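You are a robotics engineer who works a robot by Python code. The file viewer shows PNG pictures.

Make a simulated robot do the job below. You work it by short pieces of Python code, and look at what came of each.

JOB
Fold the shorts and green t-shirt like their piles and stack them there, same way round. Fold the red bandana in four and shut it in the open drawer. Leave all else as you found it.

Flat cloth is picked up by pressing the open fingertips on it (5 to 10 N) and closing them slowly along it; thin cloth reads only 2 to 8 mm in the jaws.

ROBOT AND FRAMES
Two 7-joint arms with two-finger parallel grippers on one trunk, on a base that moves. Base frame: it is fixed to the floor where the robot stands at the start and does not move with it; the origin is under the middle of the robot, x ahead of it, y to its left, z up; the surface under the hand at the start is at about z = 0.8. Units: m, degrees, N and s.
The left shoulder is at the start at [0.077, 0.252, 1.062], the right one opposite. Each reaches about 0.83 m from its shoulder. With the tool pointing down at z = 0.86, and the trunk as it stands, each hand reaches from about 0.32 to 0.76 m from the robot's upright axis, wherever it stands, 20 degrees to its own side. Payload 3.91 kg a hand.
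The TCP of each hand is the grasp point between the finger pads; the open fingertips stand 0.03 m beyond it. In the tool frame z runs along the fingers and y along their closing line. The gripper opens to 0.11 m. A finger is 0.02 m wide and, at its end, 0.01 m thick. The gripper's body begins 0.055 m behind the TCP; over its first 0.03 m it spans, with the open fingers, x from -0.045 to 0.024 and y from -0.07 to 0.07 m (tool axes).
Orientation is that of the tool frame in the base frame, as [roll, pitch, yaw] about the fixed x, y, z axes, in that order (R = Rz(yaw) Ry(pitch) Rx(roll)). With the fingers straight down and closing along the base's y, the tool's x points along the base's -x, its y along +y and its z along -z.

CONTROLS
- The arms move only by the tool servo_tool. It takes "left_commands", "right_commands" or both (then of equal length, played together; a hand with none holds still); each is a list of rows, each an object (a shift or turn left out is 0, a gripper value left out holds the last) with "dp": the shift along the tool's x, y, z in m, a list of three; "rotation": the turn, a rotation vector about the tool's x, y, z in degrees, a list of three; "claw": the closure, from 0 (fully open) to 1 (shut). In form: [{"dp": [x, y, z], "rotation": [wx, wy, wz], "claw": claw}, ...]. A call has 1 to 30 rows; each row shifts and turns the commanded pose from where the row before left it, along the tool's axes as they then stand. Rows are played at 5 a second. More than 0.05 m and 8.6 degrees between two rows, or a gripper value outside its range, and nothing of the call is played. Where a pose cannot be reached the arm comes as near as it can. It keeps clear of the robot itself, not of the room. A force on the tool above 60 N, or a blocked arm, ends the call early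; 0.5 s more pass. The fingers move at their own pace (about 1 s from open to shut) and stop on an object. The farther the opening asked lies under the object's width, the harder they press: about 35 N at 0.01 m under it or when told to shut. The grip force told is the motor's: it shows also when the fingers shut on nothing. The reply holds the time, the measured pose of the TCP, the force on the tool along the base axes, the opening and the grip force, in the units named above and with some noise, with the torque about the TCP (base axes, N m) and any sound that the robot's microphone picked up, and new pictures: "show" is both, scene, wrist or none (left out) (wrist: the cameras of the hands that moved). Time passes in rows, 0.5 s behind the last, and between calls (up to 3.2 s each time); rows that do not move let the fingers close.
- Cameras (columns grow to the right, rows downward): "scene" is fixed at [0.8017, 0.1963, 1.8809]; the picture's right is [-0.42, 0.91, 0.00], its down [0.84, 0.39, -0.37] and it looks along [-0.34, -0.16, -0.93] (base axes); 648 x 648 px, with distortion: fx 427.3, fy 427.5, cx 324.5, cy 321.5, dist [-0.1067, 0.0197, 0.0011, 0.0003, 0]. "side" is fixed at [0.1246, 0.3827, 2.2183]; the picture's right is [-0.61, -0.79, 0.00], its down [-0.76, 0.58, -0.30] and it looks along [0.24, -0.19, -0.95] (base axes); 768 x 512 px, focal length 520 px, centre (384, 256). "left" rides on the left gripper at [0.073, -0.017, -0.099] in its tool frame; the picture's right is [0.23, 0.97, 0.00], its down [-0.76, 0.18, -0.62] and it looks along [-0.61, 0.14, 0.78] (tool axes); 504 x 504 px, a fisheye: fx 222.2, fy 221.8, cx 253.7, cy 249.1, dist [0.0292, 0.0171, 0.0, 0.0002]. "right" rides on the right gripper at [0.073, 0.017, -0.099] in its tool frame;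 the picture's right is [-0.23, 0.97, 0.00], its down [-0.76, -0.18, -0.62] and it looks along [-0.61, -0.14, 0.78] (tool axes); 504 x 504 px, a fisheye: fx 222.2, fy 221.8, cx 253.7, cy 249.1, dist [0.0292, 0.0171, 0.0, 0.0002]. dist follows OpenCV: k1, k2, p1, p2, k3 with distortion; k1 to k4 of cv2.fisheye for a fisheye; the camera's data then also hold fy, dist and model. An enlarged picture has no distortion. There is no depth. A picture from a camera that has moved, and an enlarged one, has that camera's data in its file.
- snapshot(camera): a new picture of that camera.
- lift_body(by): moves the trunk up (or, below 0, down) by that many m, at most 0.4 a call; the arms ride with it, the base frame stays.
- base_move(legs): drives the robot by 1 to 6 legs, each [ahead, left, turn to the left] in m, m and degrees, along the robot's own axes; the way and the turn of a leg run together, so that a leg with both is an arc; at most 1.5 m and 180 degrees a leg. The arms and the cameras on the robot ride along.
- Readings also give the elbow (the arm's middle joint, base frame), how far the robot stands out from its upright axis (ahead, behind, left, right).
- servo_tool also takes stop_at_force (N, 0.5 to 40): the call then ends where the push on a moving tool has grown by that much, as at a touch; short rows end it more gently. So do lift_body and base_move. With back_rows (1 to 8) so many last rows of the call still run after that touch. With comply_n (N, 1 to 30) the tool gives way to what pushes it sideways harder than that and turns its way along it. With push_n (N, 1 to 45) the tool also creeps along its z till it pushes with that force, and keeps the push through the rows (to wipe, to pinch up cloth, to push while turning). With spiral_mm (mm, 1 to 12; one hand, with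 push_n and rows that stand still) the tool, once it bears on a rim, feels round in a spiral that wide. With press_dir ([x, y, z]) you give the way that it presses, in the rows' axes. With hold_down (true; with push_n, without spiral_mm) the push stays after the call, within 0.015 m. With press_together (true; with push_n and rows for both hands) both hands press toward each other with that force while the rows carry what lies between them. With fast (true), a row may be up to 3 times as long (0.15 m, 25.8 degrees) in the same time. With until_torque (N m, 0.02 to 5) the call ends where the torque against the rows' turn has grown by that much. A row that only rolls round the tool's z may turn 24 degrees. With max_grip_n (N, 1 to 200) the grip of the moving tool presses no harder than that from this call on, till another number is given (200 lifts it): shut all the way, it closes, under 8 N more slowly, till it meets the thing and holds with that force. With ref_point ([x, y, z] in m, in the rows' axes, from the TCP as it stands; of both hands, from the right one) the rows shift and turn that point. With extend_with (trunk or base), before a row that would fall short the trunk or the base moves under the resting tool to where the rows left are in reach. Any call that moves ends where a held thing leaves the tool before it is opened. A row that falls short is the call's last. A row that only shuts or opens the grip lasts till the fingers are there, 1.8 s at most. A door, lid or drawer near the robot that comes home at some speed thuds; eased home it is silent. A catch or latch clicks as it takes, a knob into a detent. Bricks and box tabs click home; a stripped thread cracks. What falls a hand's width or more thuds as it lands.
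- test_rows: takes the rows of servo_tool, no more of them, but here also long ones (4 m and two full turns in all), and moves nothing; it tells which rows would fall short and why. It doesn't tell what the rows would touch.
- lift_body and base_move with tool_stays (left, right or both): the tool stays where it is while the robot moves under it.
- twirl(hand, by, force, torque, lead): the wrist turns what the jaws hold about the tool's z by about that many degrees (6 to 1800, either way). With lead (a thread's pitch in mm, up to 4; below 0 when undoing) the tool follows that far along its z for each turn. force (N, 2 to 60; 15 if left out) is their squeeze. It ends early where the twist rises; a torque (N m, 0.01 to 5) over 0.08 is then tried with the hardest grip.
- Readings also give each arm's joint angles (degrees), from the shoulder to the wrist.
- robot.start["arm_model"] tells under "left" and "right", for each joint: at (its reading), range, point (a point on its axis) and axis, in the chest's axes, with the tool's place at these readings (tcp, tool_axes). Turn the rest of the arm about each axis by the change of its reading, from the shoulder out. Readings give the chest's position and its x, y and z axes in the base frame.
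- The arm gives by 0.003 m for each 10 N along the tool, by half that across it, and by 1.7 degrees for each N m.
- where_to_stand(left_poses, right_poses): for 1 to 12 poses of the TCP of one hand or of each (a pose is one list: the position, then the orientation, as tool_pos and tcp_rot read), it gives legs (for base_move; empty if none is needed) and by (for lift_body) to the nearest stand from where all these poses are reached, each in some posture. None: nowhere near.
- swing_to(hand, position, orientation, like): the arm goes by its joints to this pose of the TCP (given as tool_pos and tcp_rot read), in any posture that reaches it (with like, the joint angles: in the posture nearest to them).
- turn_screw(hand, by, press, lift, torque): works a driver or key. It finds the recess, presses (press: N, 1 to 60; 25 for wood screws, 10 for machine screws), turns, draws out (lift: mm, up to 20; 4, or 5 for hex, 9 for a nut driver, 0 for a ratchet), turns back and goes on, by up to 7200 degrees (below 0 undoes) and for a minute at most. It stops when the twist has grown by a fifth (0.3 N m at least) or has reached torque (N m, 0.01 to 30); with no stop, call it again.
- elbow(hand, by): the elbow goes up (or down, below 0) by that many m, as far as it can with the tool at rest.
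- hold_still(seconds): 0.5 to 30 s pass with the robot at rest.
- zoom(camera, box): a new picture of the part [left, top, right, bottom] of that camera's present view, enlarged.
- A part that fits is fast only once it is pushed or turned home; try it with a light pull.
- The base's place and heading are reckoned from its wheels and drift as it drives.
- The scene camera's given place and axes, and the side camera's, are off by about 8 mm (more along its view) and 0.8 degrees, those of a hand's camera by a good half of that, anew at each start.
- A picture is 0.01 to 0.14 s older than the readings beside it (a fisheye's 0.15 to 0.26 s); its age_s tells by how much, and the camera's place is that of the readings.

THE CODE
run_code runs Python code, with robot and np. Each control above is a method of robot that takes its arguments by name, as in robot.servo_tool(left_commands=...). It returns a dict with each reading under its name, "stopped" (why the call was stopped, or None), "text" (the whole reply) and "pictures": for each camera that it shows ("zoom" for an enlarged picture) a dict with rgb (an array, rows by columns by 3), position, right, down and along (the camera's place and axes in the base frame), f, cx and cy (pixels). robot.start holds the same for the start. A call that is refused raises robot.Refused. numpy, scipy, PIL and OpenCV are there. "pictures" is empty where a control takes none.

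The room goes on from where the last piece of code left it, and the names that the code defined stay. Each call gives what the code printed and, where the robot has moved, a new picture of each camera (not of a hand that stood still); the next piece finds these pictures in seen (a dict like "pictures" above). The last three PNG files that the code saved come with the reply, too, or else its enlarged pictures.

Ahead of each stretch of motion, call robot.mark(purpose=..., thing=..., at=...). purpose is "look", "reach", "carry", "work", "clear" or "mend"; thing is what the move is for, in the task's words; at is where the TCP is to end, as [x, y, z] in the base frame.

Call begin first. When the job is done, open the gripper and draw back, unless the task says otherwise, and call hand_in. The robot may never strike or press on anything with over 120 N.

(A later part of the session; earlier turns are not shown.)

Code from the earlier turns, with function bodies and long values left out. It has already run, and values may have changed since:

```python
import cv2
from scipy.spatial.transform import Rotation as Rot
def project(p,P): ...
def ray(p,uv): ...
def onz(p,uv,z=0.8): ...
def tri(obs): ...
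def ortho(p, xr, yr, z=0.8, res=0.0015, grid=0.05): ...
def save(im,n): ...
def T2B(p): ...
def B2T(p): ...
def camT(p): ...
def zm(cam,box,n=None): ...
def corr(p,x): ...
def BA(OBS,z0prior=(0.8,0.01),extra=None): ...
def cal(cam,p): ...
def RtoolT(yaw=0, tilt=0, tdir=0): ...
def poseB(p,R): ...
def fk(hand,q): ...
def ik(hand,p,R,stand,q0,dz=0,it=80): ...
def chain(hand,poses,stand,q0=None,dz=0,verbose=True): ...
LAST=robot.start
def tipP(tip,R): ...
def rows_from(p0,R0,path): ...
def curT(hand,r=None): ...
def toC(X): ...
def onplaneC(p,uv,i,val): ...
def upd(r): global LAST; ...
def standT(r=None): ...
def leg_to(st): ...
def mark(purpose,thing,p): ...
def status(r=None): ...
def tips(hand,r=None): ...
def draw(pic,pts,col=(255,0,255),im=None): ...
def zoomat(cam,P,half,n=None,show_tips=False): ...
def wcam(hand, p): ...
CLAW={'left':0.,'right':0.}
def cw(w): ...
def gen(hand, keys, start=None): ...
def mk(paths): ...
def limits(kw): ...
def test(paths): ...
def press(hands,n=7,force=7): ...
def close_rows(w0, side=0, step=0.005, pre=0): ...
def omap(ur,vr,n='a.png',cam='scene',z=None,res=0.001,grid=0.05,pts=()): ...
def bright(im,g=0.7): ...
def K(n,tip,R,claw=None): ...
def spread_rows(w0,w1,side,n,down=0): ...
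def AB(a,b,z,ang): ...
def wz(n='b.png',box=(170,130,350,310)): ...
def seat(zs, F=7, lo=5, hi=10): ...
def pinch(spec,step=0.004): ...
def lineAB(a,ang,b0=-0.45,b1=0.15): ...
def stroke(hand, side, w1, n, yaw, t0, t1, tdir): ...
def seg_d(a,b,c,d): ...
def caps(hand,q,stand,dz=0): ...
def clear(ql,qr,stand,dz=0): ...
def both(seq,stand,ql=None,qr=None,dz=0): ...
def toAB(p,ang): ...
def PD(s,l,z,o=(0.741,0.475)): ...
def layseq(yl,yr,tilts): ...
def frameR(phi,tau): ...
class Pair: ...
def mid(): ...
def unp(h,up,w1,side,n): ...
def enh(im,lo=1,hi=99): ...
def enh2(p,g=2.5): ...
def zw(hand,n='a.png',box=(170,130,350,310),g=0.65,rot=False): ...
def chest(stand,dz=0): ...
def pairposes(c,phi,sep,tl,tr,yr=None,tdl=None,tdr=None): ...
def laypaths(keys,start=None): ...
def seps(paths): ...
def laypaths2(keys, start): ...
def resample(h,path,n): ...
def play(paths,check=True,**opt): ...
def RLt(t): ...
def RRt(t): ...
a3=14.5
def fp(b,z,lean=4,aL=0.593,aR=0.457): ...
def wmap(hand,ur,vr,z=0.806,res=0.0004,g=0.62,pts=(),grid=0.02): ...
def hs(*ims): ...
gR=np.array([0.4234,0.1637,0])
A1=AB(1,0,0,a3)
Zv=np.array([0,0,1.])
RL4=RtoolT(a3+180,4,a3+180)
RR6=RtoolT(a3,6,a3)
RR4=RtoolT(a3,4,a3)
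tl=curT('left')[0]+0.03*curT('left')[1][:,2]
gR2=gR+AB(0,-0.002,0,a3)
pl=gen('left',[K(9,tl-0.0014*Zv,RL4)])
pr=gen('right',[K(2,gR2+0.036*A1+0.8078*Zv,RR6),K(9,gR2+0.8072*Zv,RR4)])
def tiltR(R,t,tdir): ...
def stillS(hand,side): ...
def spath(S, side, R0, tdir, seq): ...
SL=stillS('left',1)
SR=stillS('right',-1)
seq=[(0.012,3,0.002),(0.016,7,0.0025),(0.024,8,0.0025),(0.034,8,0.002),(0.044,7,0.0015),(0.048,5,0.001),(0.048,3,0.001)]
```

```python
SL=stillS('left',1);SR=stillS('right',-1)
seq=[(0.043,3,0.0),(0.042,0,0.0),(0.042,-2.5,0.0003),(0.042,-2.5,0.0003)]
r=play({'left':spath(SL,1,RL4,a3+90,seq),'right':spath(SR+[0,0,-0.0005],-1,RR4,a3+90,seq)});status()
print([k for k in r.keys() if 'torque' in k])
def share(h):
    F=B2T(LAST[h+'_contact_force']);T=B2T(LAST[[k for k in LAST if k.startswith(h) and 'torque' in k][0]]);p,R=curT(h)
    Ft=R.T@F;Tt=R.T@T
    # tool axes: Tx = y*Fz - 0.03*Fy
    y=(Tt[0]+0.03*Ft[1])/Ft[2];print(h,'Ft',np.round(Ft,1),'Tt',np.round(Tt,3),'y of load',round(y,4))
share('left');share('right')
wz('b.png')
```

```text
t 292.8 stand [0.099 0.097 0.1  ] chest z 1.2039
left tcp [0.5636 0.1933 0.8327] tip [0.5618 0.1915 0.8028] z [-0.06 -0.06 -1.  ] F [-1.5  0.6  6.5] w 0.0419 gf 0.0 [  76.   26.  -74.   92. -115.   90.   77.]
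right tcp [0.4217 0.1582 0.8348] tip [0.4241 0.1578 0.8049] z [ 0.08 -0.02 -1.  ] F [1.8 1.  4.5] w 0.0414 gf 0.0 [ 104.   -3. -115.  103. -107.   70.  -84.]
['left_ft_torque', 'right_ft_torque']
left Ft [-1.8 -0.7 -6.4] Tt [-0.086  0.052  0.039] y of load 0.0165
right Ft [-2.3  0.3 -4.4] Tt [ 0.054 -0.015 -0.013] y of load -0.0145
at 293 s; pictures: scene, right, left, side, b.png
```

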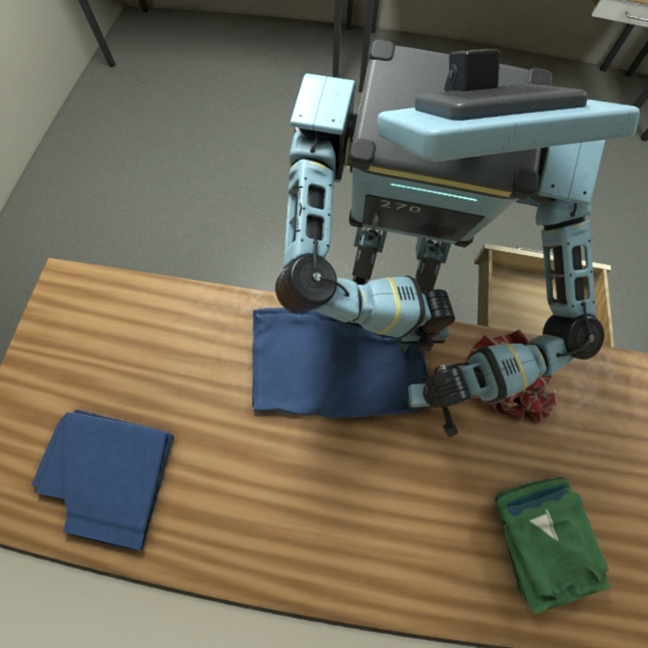

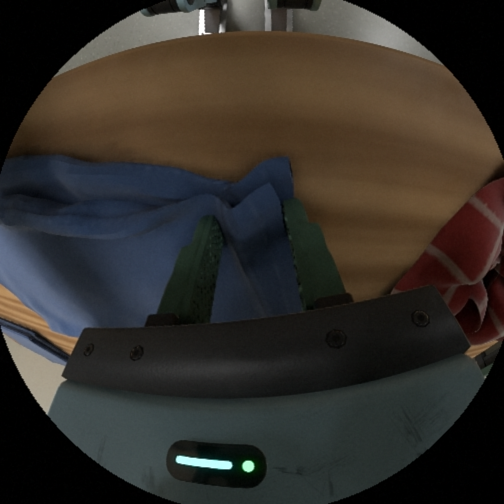

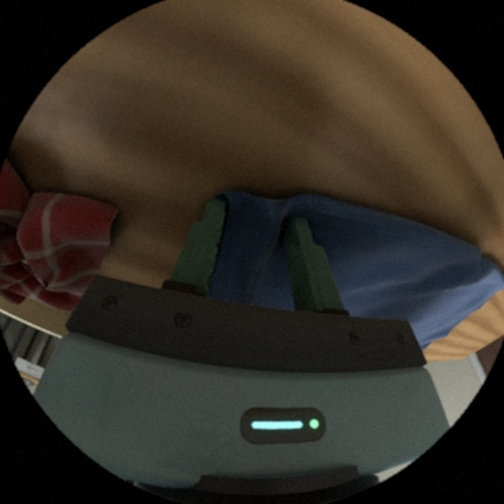

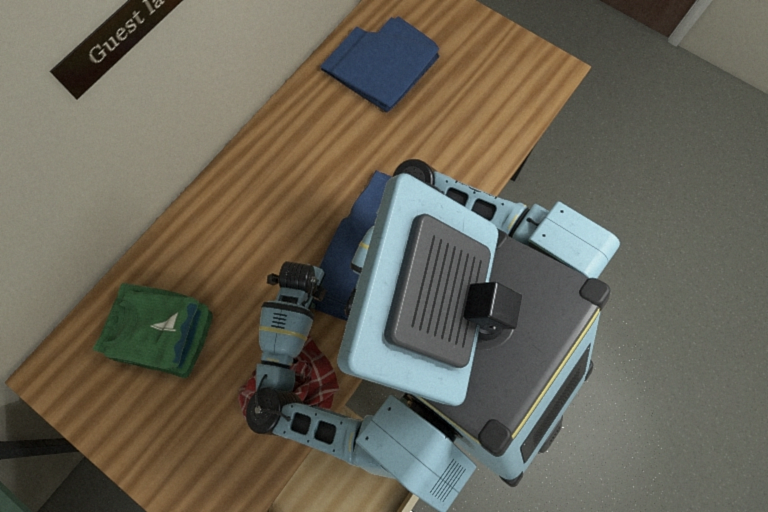

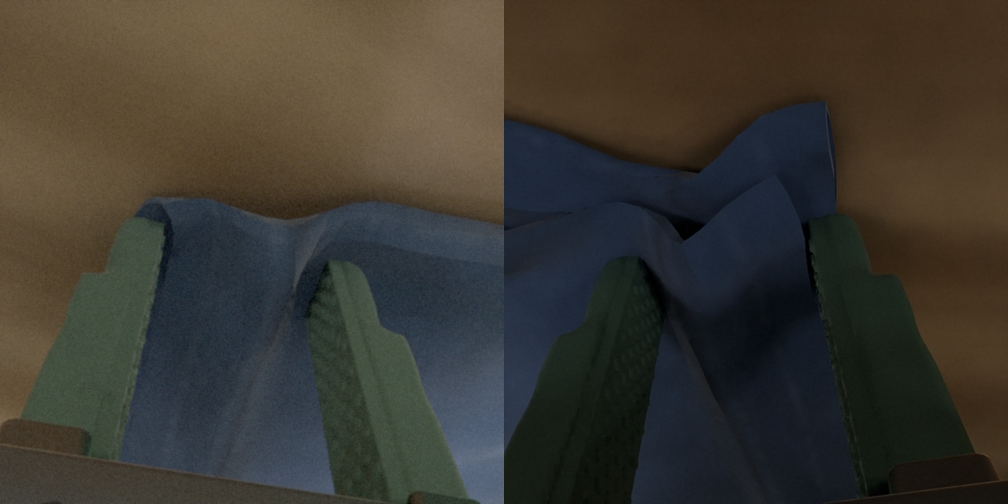

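```python
SL=stillS('left',1);SR=stillS('right',-1)
seq=[(0.042,-4,-0.0008),(0.042,-4.6,-0.0012),(0.042,-4.6,-0.0012)]
r=play({'left':spath(SL+[0,0,0.0003],1,RL4,a3+90,seq),'right':spath(SR+[0,0,-0.0003],-1,RR4,a3+90,seq)});status()
share('left');share('right')
```

```text
t 293.6 stand [0.099 0.097 0.1  ] chest z 1.2042
left tcp [0.5632 0.1939 0.8326] tip [0.5618 0.1914 0.8027] z [-0.05 -0.08 -1.  ] F [-0.6 -0.   9.3] w 0.0418 gf 0.0 [  76.   27.  -74.   93. -115.   88.   76.]
right tcp [0.4217 0.1603 0.835 ] tip [0.4242 0.1586 0.8052] z [ 0.08 -0.06 -0.99] F [ 0.8 -1.8 13.5] w 0.041 gf 0.0 [ 104.   -5. -115.  101. -105.   72.  -84.]
left Ft [-1.2  0.5 -9.2] Tt [0.104 0.08  0.019] y of load -0.013
right Ft [ -1.2  -2.9 -13.3] Tt [-0.153  0.085 -0.007] y of load 0.0182
at 294 s; pictures: scene, side
```

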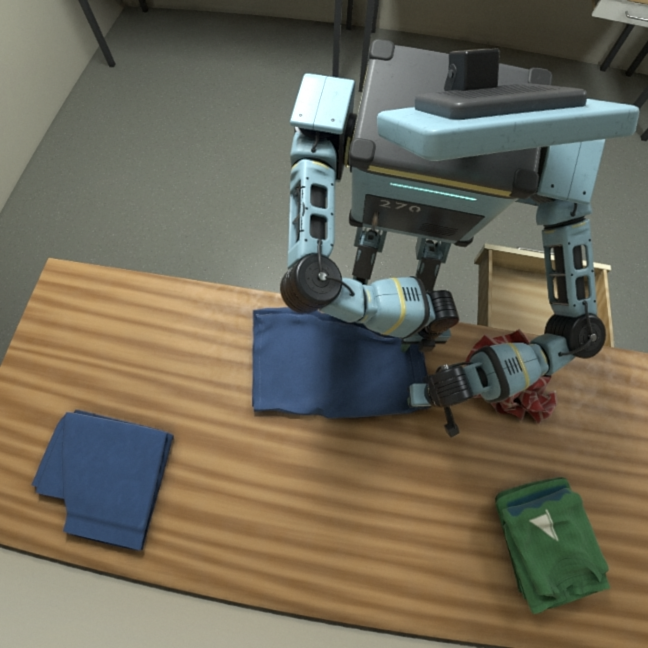

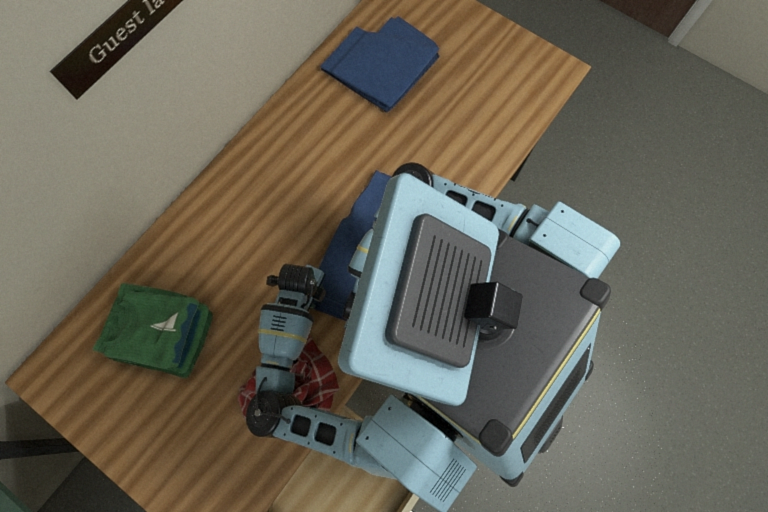

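```python
kw={}
for h,s,dzz in(('left',1,0.0014),('right',-1,0.0003)):
    rows=close_rows(LAST[h+'_grip_width'],s,0.004)
    m=len(rows)-3
    for q in rows[:m]: q['dp'][2]=dzz/m
    kw[h+'_commands']=rows
n=max(len(v) for v in kw.values())
for v in kw.values(): v+=[{'dp':[0,0,0],'claw':1.0}]*(n-len(v))
r=upd(robot.servo_tool(**kw));CLAW['left']=CLAW['right']=1.0;status()
wz('b.png')
```

```text
t 296.1 stand [0.099 0.097 0.1  ] chest z 1.2039
left tcp [0.5671 0.1764 0.8333] tip [0.5657 0.1736 0.8035] z [-0.05 -0.09 -0.99] F [-4.2  2.  11.6] w 0.0124 gf 33.8 [  76.   24.  -74.   91. -116.   88.   77.]
right tcp [0.4267 0.1439 0.835 ] tip [0.4294 0.142  0.8052] z [ 0.09 -0.06 -0.99] F [1.8 2.5 8.3] w 0.0098 gf 35.1 [ 105.   -2. -116.  103. -106.   71.  -84.]
at 296 s; pictures: scene, right, left, side, b.png
```

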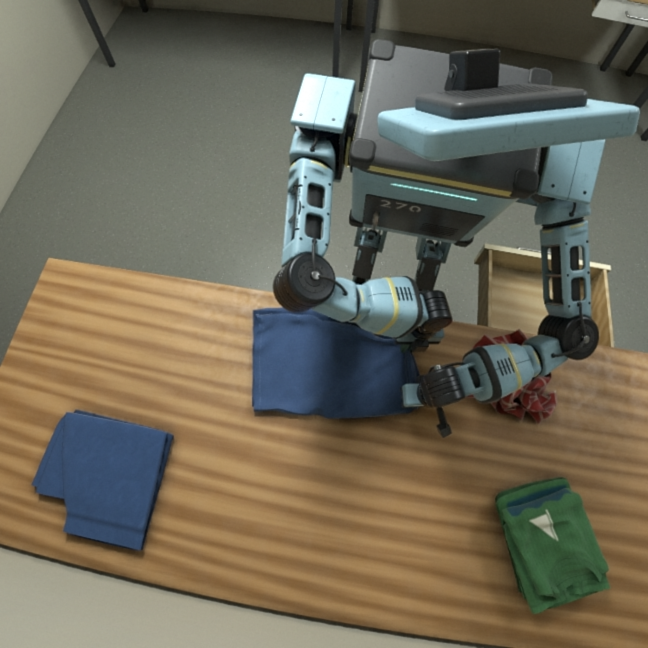

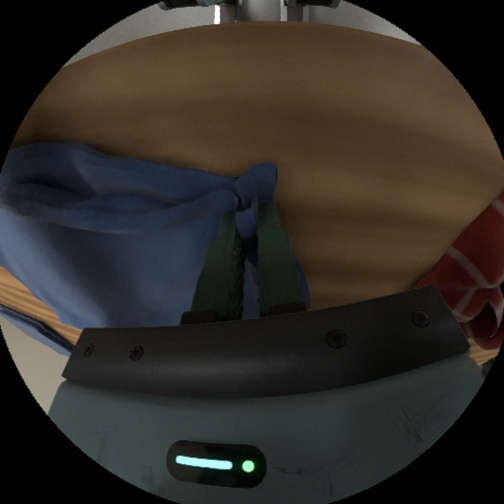

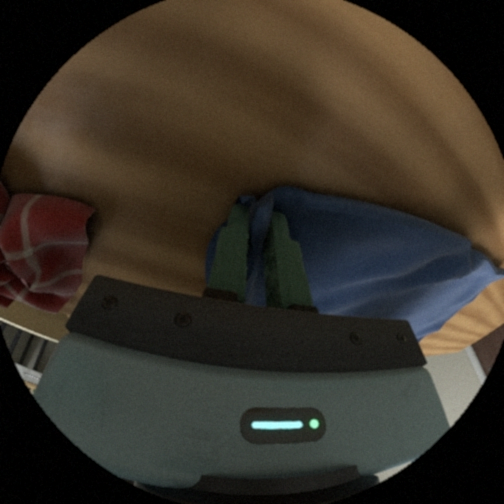

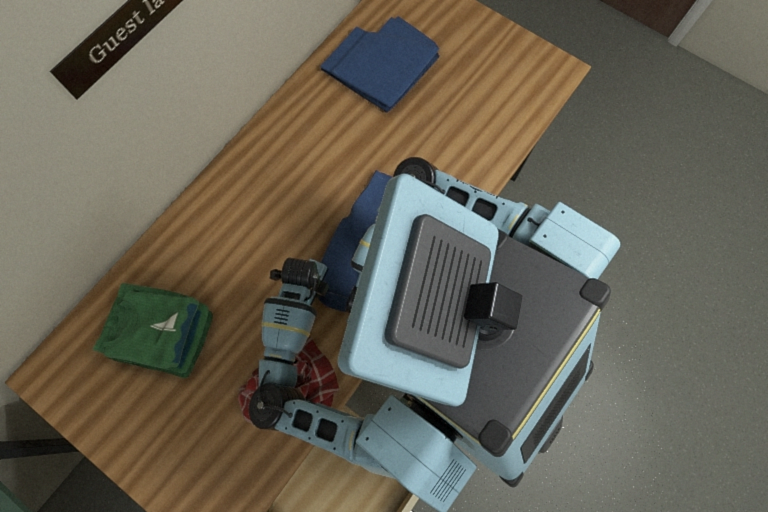

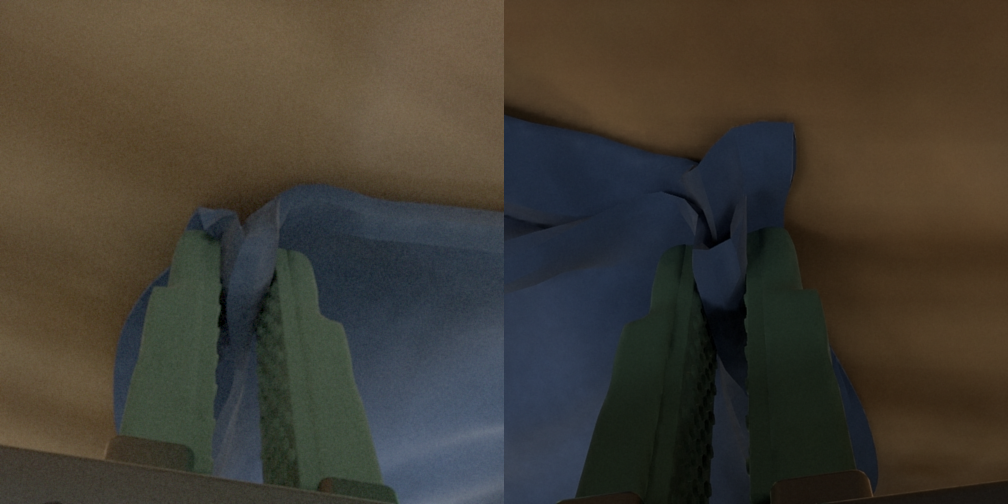

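```python
tl=curT('left')[0]+0.03*curT('left')[1][:,2];tr=curT('right')[0]+0.03*curT('right')[1][:,2]
aL=toAB(tl,a3)[0]+0.002;aR=toAB(tr,a3)[0]-0.002;print(toAB(tl,a3),toAB(tr,a3))
mark('work','shorts',AB(aL,-0.365,0.845,a3))
def fk2(n,b,z,t=0):
    return K(n,AB(aL,b,z,a3),tiltR(RL4,t,a3+90)),K(n,AB(aR,b,z,a3),tiltR(RR4,t,a3+90))
ks=[fk2(2,0.022,0.825,-3),fk2(8,-0.075,0.92),fk2(14,-0.177,0.995)]
r=play({'left':gen('left',[k[0] for k in ks]),'right':gen('right',[k[1] for k in ks])});status()
p,im=omap((0.33,0.75),(-0.36,0.30),n=None,res=0.0008);save(bright(im,0.7),'c.png')
```

```text
[0.5912 0.0264 0.8035] [0.4512 0.0299 0.8052]
t 299.4 stand [0.099 0.097 0.1  ] chest z 1.2041
left tcp [ 0.6207 -0.0245  1.0181] tip [ 0.6185 -0.025   0.9882] z [-0.08 -0.02 -1.  ] F [-5.5 -1.6 -0.2] w 0.0112 gf 29.6 [ 103.  -16.  -73.   45. -104.  100.   75.]
right tcp [ 0.479  -0.0608  1.0208] tip [ 0.4811 -0.0601  0.9909] z [ 0.07  0.02 -1.  ] F [ 4.8  1.9 -1.1] w 0.009 gf 32.4 [ 128.   42. -107.  128.  -86.   76. -111.]
at 299 s; pictures: scene, right, left, side, c.png
```

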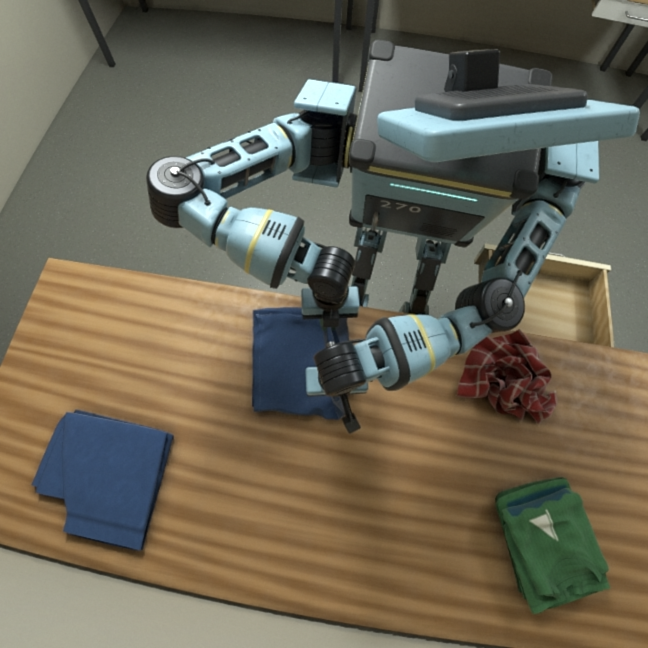

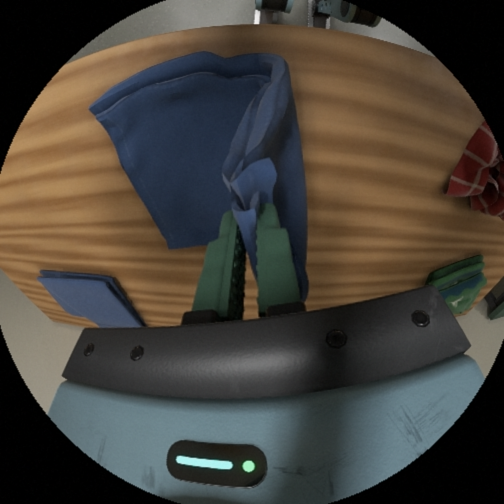

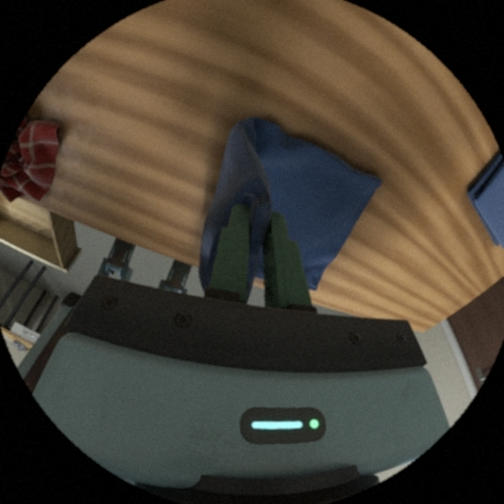

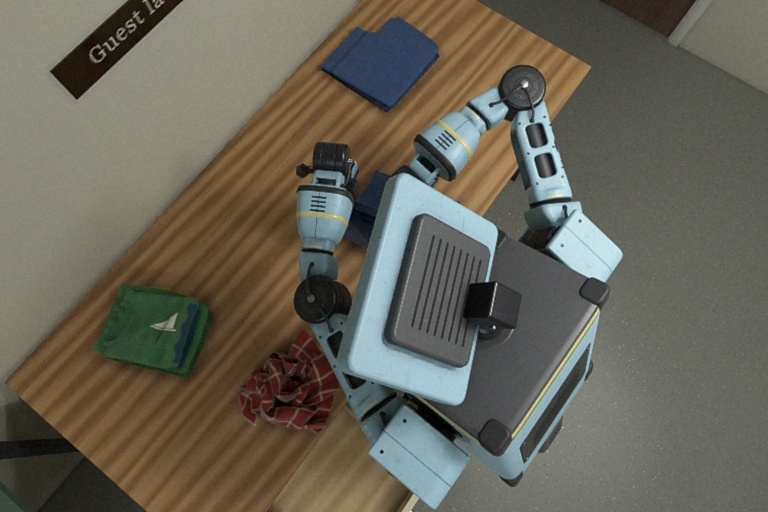

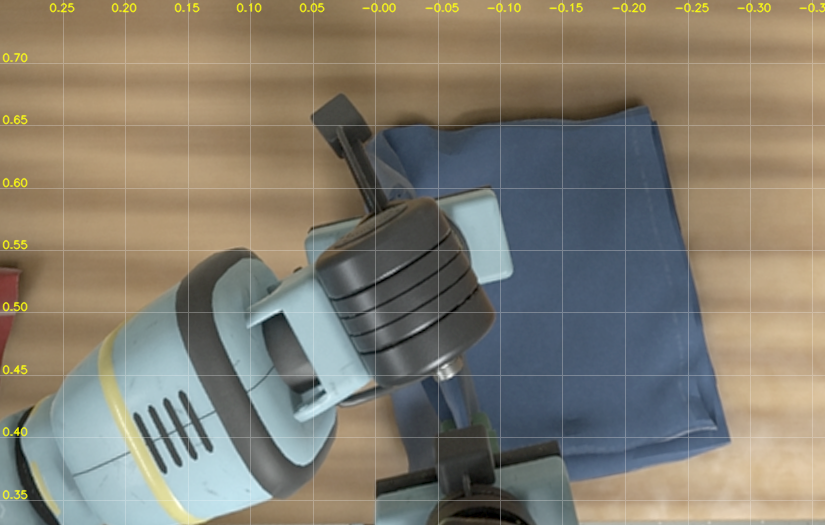

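```python
r=upd(robot.base_move(legs=[leg_to((0.155,-0.17,0))],tool_stays='both'));status()
print([l for l in r['text'].split('\n') if not any(l.startswith(a) for a in('t:','left_','right_','trunk','robot x','stands','chest','left joints','right joints'))])
p,im=omap((0.33,0.75),(-0.36,0.30),n=None,res=0.0008);save(bright(im,0.7),'c.png')
def wfull(hand,ur,vr,z=0.806,res=0.0008,g=0.62):
    w=wcam(hand,zm(hand,(60,30,440,400)));return np.ascontiguousarray(bright(ortho(w,ur,vr,z,res,0.05),g))
save(hs(wfull('left',(0.33,0.75),(-0.36,0.06)),wfull('right',(0.33,0.75),(-0.36,0.06))),'a.png')
```

```text
t 306.0 stand [ 0.153 -0.171 -0.4  ] chest z 1.2039
left tcp [ 0.6219 -0.027   1.0179] tip [ 0.6197 -0.0274  0.988 ] z [-0.07 -0.02 -1.  ] F [-3.4 -1.1  0.3] w 0.0112 gf 30.1 [ 94.  33. -67. 103. -96. 108.  82.]
right tcp [ 0.4796 -0.0634  1.0206] tip [ 0.4814 -0.0629  0.9907] z [ 0.06  0.02 -1.  ] F [ 3.2  1.4 -1.3] w 0.009 gf 32.3 [ 125.   -6. -100.  102.  -81.   76.  -88.]
[]
at 306 s; pictures: scene, side, c.png, a.png
```

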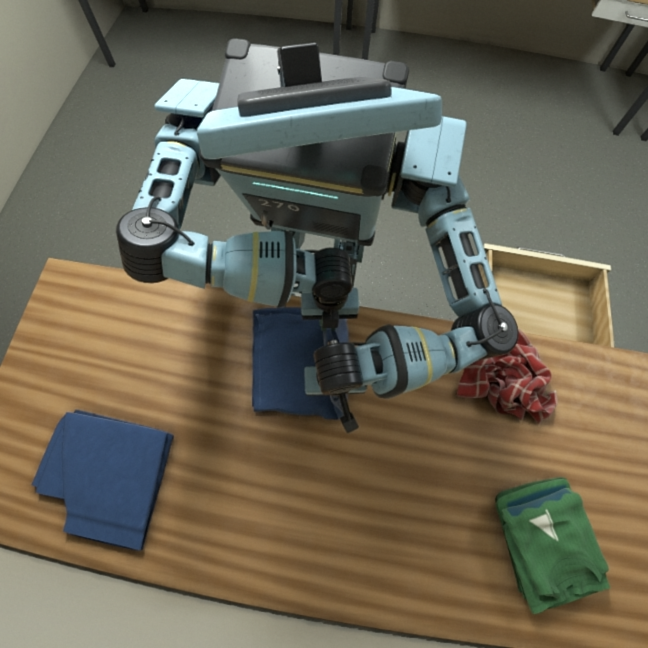

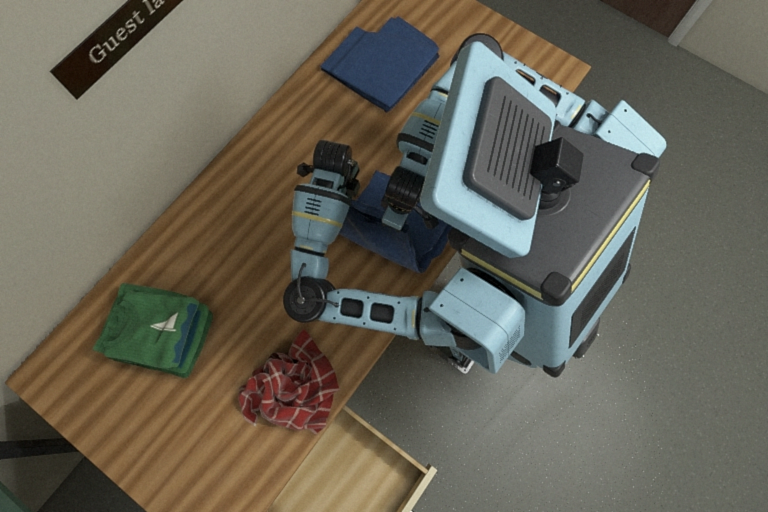

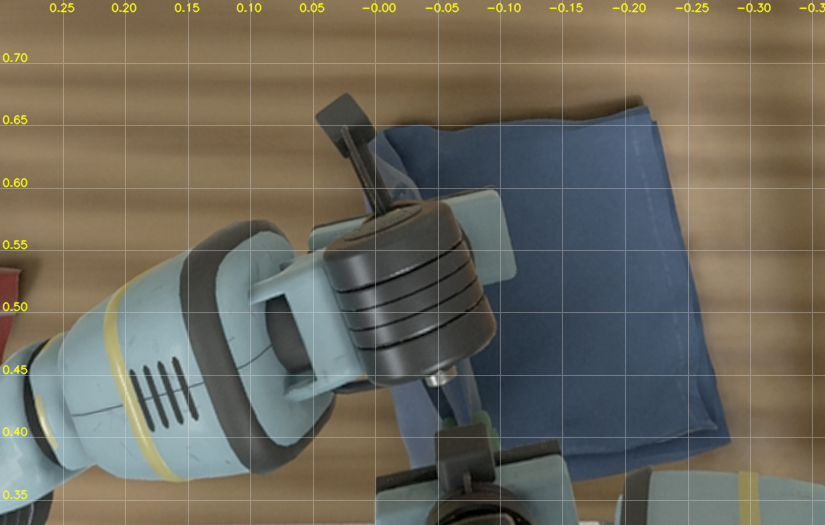

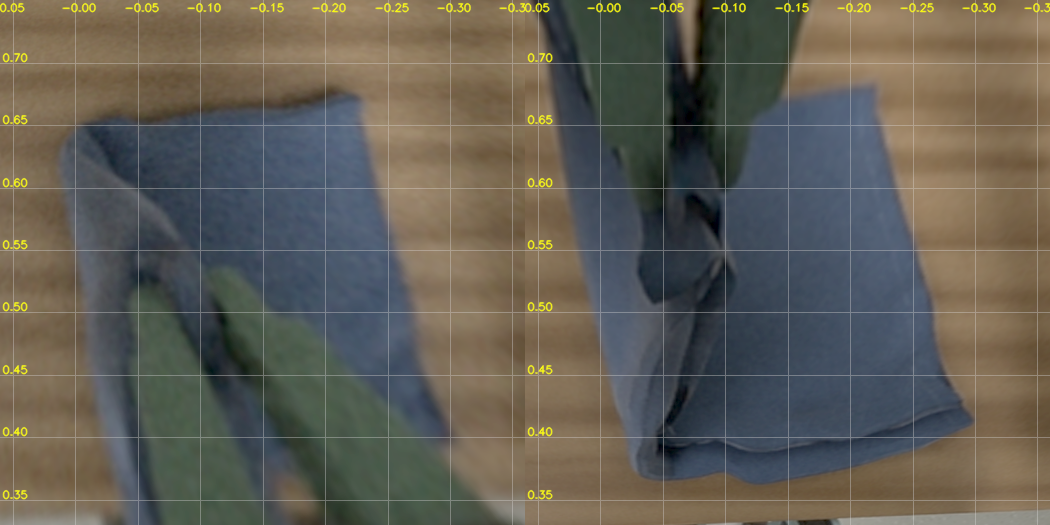

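```python
aL-=0.0015;aR+=0.0015
ks=[fk2(6,-0.275,0.915),fk2(11,-0.348,0.838),fk2(14,-0.364,0.8145)]
r=play({'left':gen('left',[k[0] for k in ks]),'right':gen('right',[k[1] for k in ks])});status()
p,im=omap((0.33,0.75),(-0.40,0.10),n=None,res=0.0008);save(bright(im,0.7),'c.png')
save(hs(wfull('left',(0.33,0.75),(-0.40,0.02),z=0.81),wfull('right',(0.33,0.75),(-0.40,0.02),z=0.81)),'a.png')
wz('b.png')
```

```text
t 309.5 stand [ 0.153 -0.171 -0.4  ] chest z 1.2033
left tcp [ 0.6653 -0.2037  0.8455] tip [ 0.6633 -0.2043  0.8156] z [-0.07 -0.02 -1.  ] F [-2.   0.3  2.3] w 0.0113 gf 30.0 [  88.    2.  -85.   64. -107.   85.   76.]
right tcp [ 0.5252 -0.2391  0.8467] tip [ 0.5275 -0.2383  0.8168] z [ 0.07  0.03 -1.  ] F [0.4 3.1 6.3] w 0.0094 gf 34.1 [ 112.   19. -122.  115. -108.   60.  -94.]
at 310 s; pictures: scene, right, left, side, c.png, a.png, b.png
```

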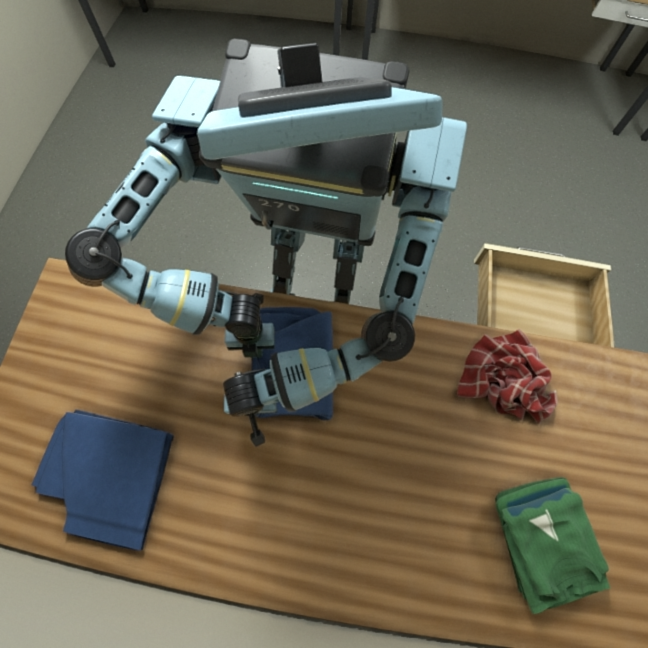

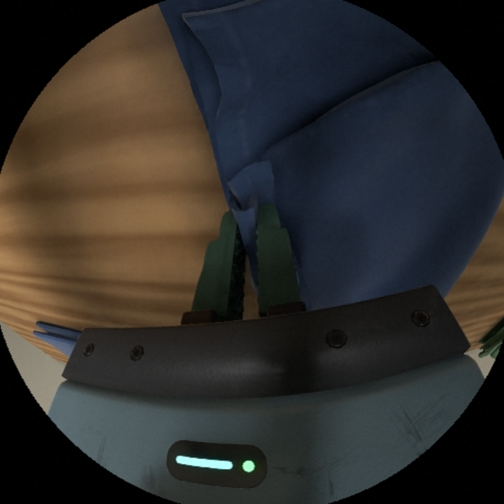

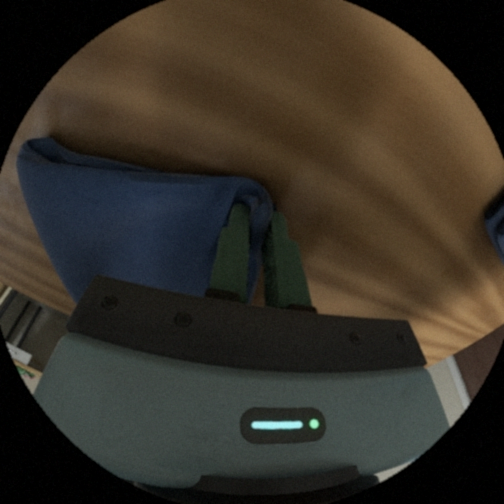

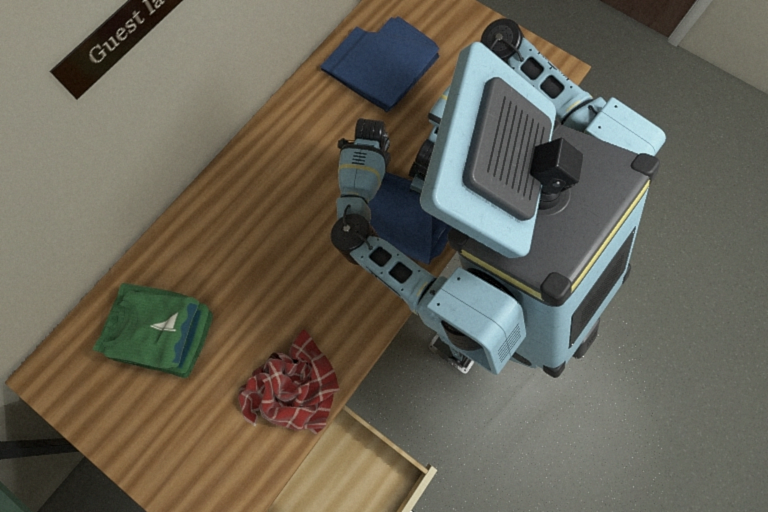

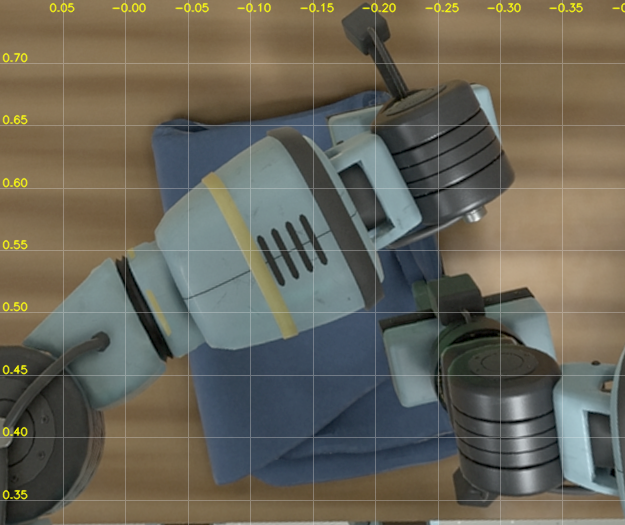

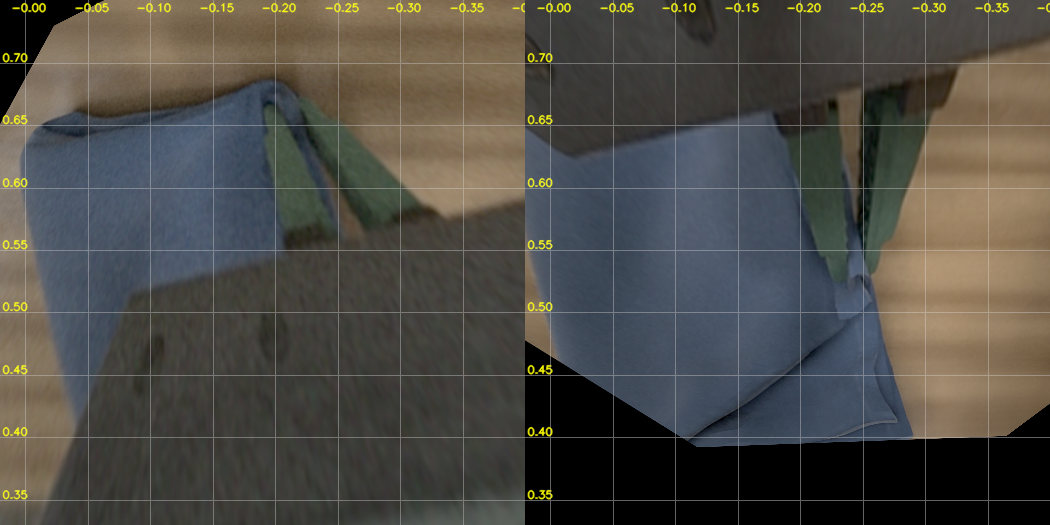

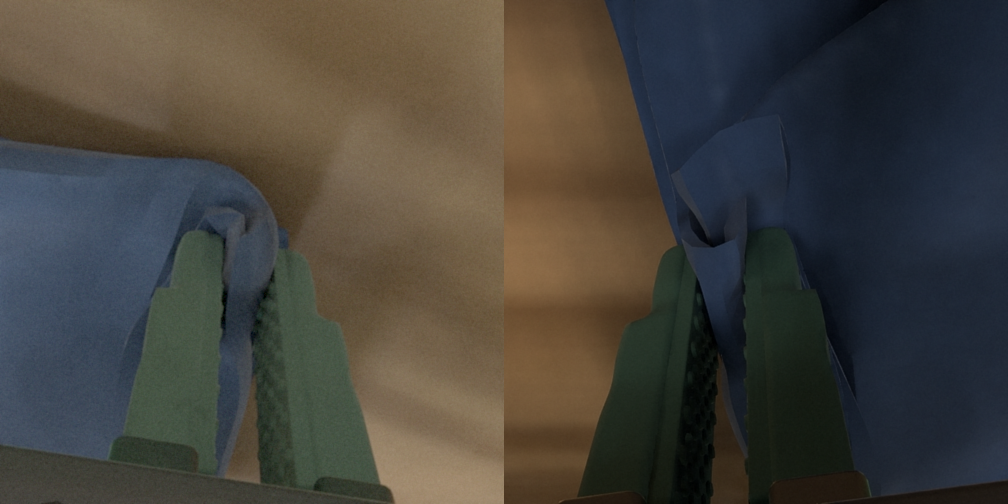

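```python
SL=stillS('left',-1);SR=stillS('right',1);print(toAB(SL,a3),toAB(SR,a3))
B1=AB(0,1,0,a3)
def brush(S,side,R0,zs):
    out=[]
    seq=[(0.016,0,0.0,0),(0.026,2,0.0,0),(0.038,4,0.003,0),(0.048,6,0.010,0.1),(0.05,8,0.019,0.45),(0.05,9,0.029,0.8),(0.05,10,0.039,0.95),(0.05,10,0.049,1),(0.05,10,0.059,1),(0.05,10,0.069,1),(0.05,10,0.078,1),(0.05,10,0.083,0.6)]
    for w,t,d,f in seq:
        Ri=tiltR(R0,t,a3-90);P=S-d*B1;P[2]=zs[0]+(zs[1]-zs[0])*f
        out.append((P-Ri@np.array([0,side*(w/2+0.005),0.03]),Ri,cw(w)))
    return out
# commanded pose lies under the measured one by the give of the arm
pl=brush(SL,-1,RL4,(0.8172,0.8085));pr=brush(SR,1,RR4,(0.8212,0.8125))
r=play({'left':pl,'right':pr});status()
wz('b.png',box=(130,90,390,350))
p,im=omap((0.33,0.75),(-0.40,0.10),n=None,res=0.0008);save(bright(im,0.7),'c.png')
```

```text
[ 0.5911 -0.3532  0.8156] [ 0.451  -0.353   0.8169]
t 316.4 stand [ 0.153 -0.171 -0.4  ] chest z 1.2037
left tcp [ 0.6897 -0.2975  0.846 ] tip [ 0.689  -0.303   0.8165] z [-0.02 -0.18 -0.98] F [-0.2  0.1  1. ] w 0.0485 gf 0.1 [  88.  -14.  -81.   40. -107.   75.   67.]
right tcp [ 0.5493 -0.3341  0.8491] tip [ 0.5524 -0.3389  0.8196] z [ 0.1  -0.16 -0.98] F [-0.2  0.6 -0.4] w 0.0512 gf 0.0 [ 114.   28. -126.  116. -109.   67. -102.]
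at 316 s; pictures: scene, right, left, side, b.png, c.png
```

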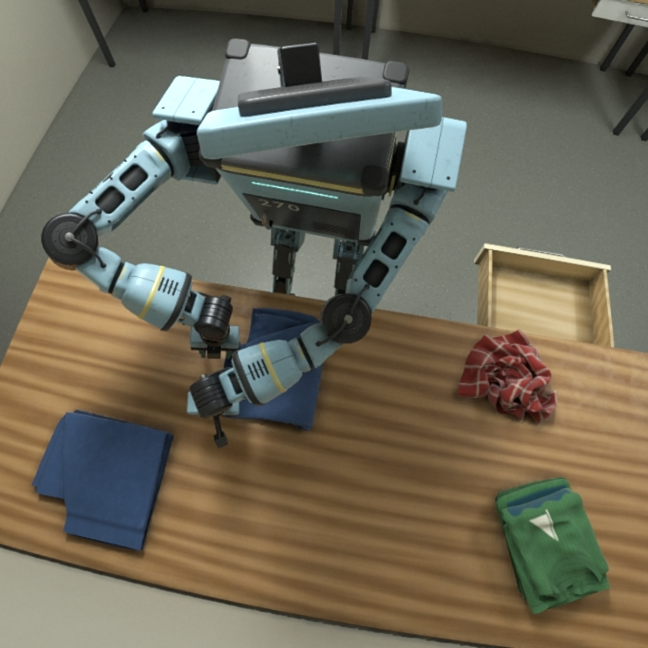

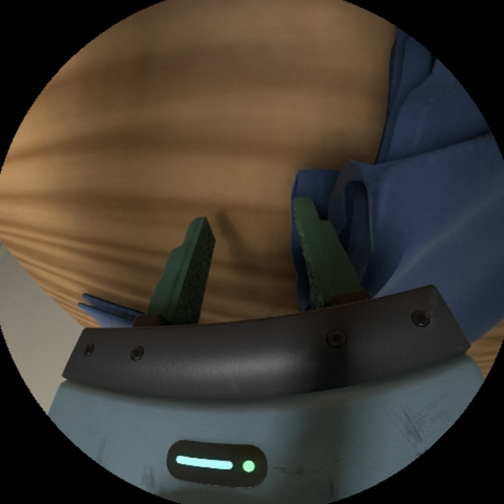

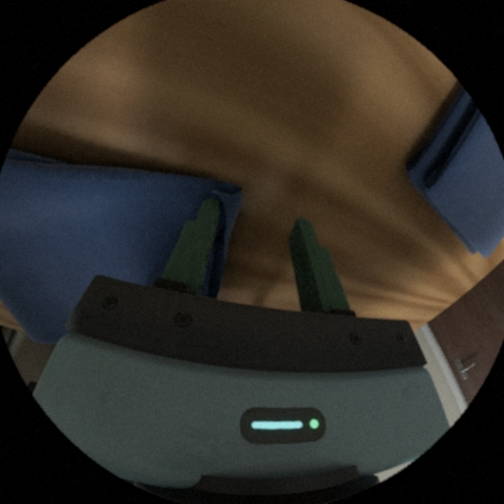

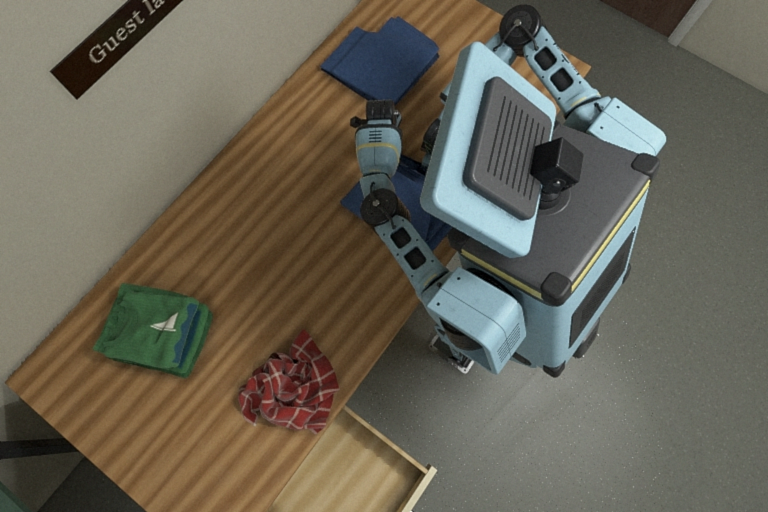

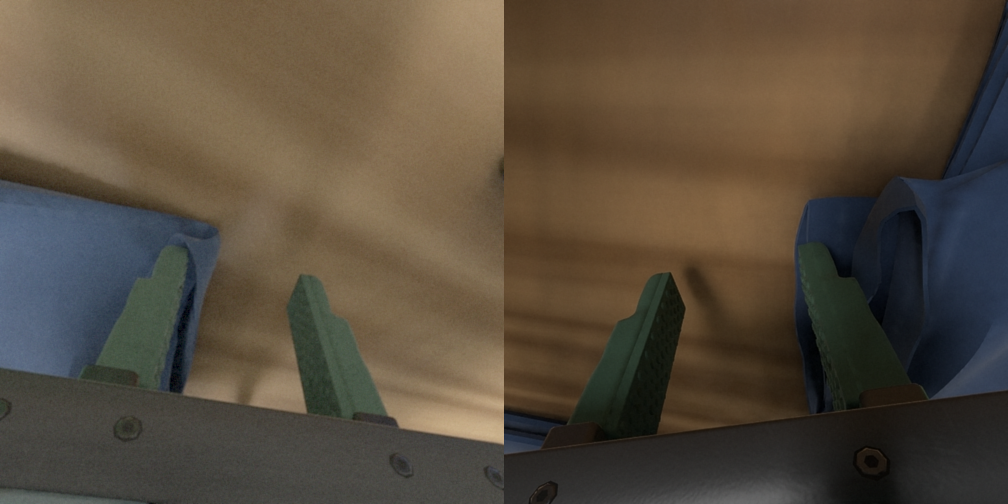

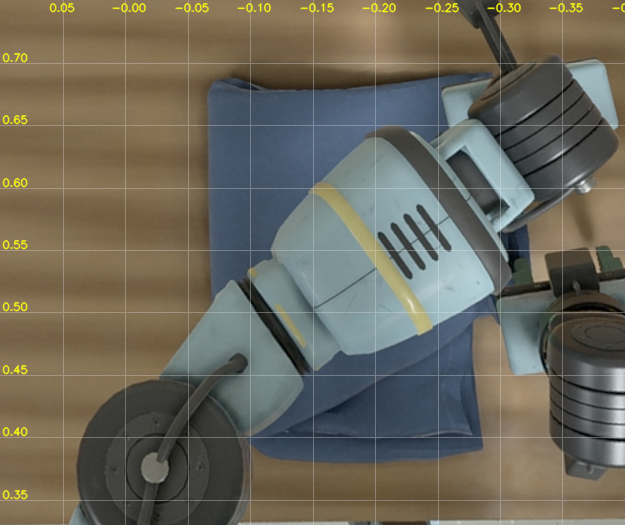

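```python
a=bright(zm('left',(120,130,300,310))['rgb'],0.6);b=bright(zm('right',(260,120,460,320))['rgb'],0.55);save(hs(a,b),'a.png')
def wbox(hand,box,ur,vr,z=0.81,res=0.0006,g=0.6):
    w=wcam(hand,zm(hand,box));im=np.ascontiguousarray(bright(ortho(w,ur,vr,z,res,0.05),g))
    for P in tips(hand):cv2.circle(im,(int(round((vr[1]-P[1])/res)),int(round((ur[1]-P[0])/res))),3,(255,0,255),-1)
    return im
save(hs(wbox('left',(0,80,300,380),(0.42,0.74),(-0.38,-0.08)),wbox('right',(240,20,504,330),(0.38,0.70),(-0.38,-0.08))),'b.png')
p=zoomat('scene',(0.52,-0.27,0.81),0.1);save(bright(p['rgb'],0.6),'c.png')
```

```text
at 316 s; pictures: a.png, b.png, c.png
```

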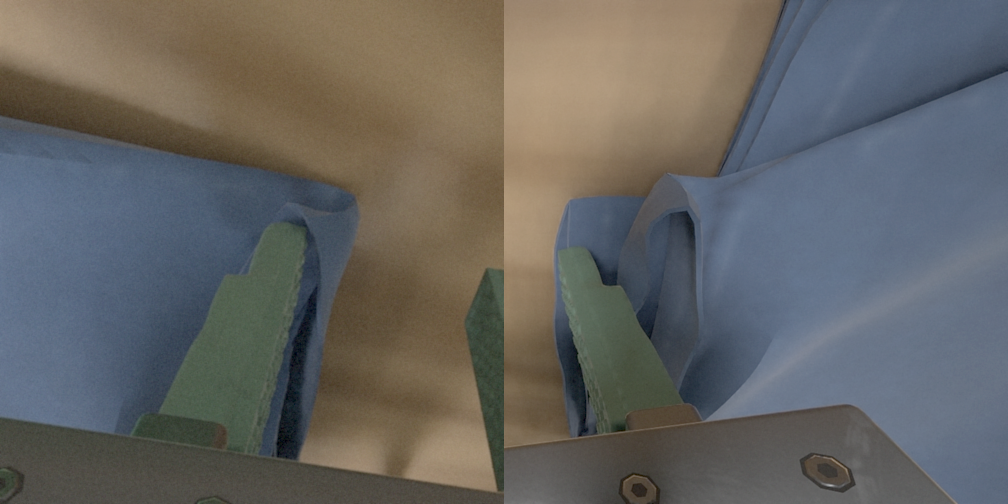

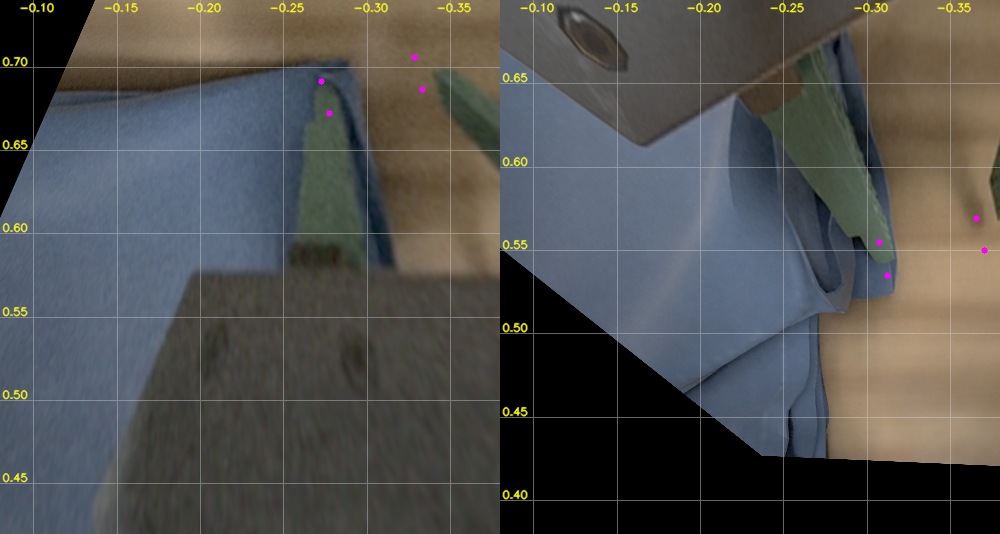

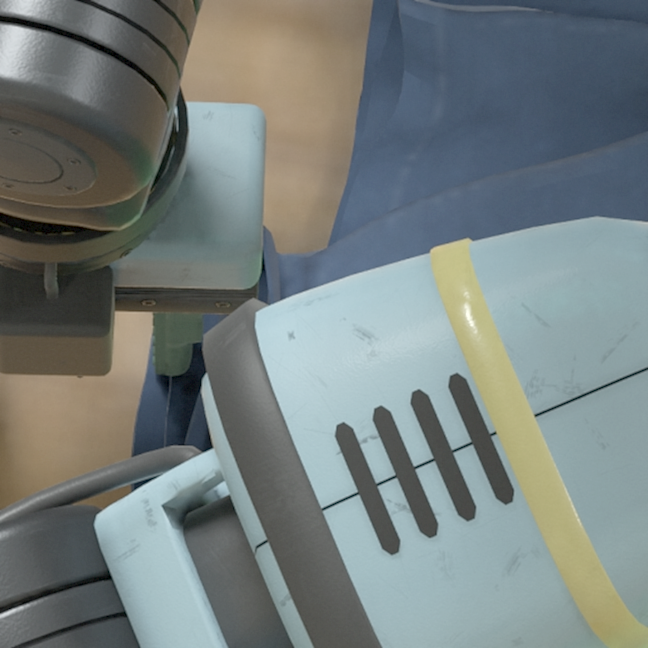

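```python
mark('mend','shorts',(0.66,-0.21,0.88))
tl=curT('left')[0]+0.03*curT('left')[1][:,2];tr=curT('right')[0]+0.03*curT('right')[1][:,2]
a4=8
RLa=tiltR(RtoolT(a4+180,5,a4+180),4,a4-90);RRa=tiltR(RtoolT(a4,5,a4),4,a4-90)
pl=gen('left',[K(3,tl+[0,0.002,0.035],curT('left')[1],CLAW['left']),K(9,(0.668,-0.21,0.856),RLa,cw(0.02))])
pr=gen('right',[K(3,tr+[0,-0.002,0.035],curT('right')[1],CLAW['right']),K(9,(0.537,-0.215,0.858),RRa,cw(0.02))])
r=play({'left':pl,'right':pr});status()
a=bright(zm('left',(130,100,400,370))['rgb'],0.6);b=bright(zm('right',(100,80,370,350))['rgb'],0.55);save(hs(a,b),'a.png')
save(hs(wbox('left',(110,80,400,370),(0.42,0.74),(-0.38,-0.08)),wbox('right',(90,40,400,350),(0.38,0.70),(-0.38,-0.08))),'b.png')
```

```text
t 318.7 stand [ 0.153 -0.171 -0.4  ] chest z 1.2029
left tcp [ 0.6703 -0.2075  0.8853] tip [ 0.6681 -0.2099  0.8555] z [-0.07 -0.08 -0.99] F [ 0.1 -0.3  0.5] w 0.0198 gf 0.0 [  91.    4.  -82.   67. -104.   86.   70.]
right tcp [ 0.5339 -0.2134  0.8878] tip [ 0.5369 -0.2151  0.858 ] z [ 0.1  -0.06 -0.99] F [-0.1  0.3 -0.5] w 0.0196 gf 0.1 [ 114.   14. -116.  113. -102.   70.  -87.]
at 319 s; pictures: scene, right, left, side, a.png, b.png
```

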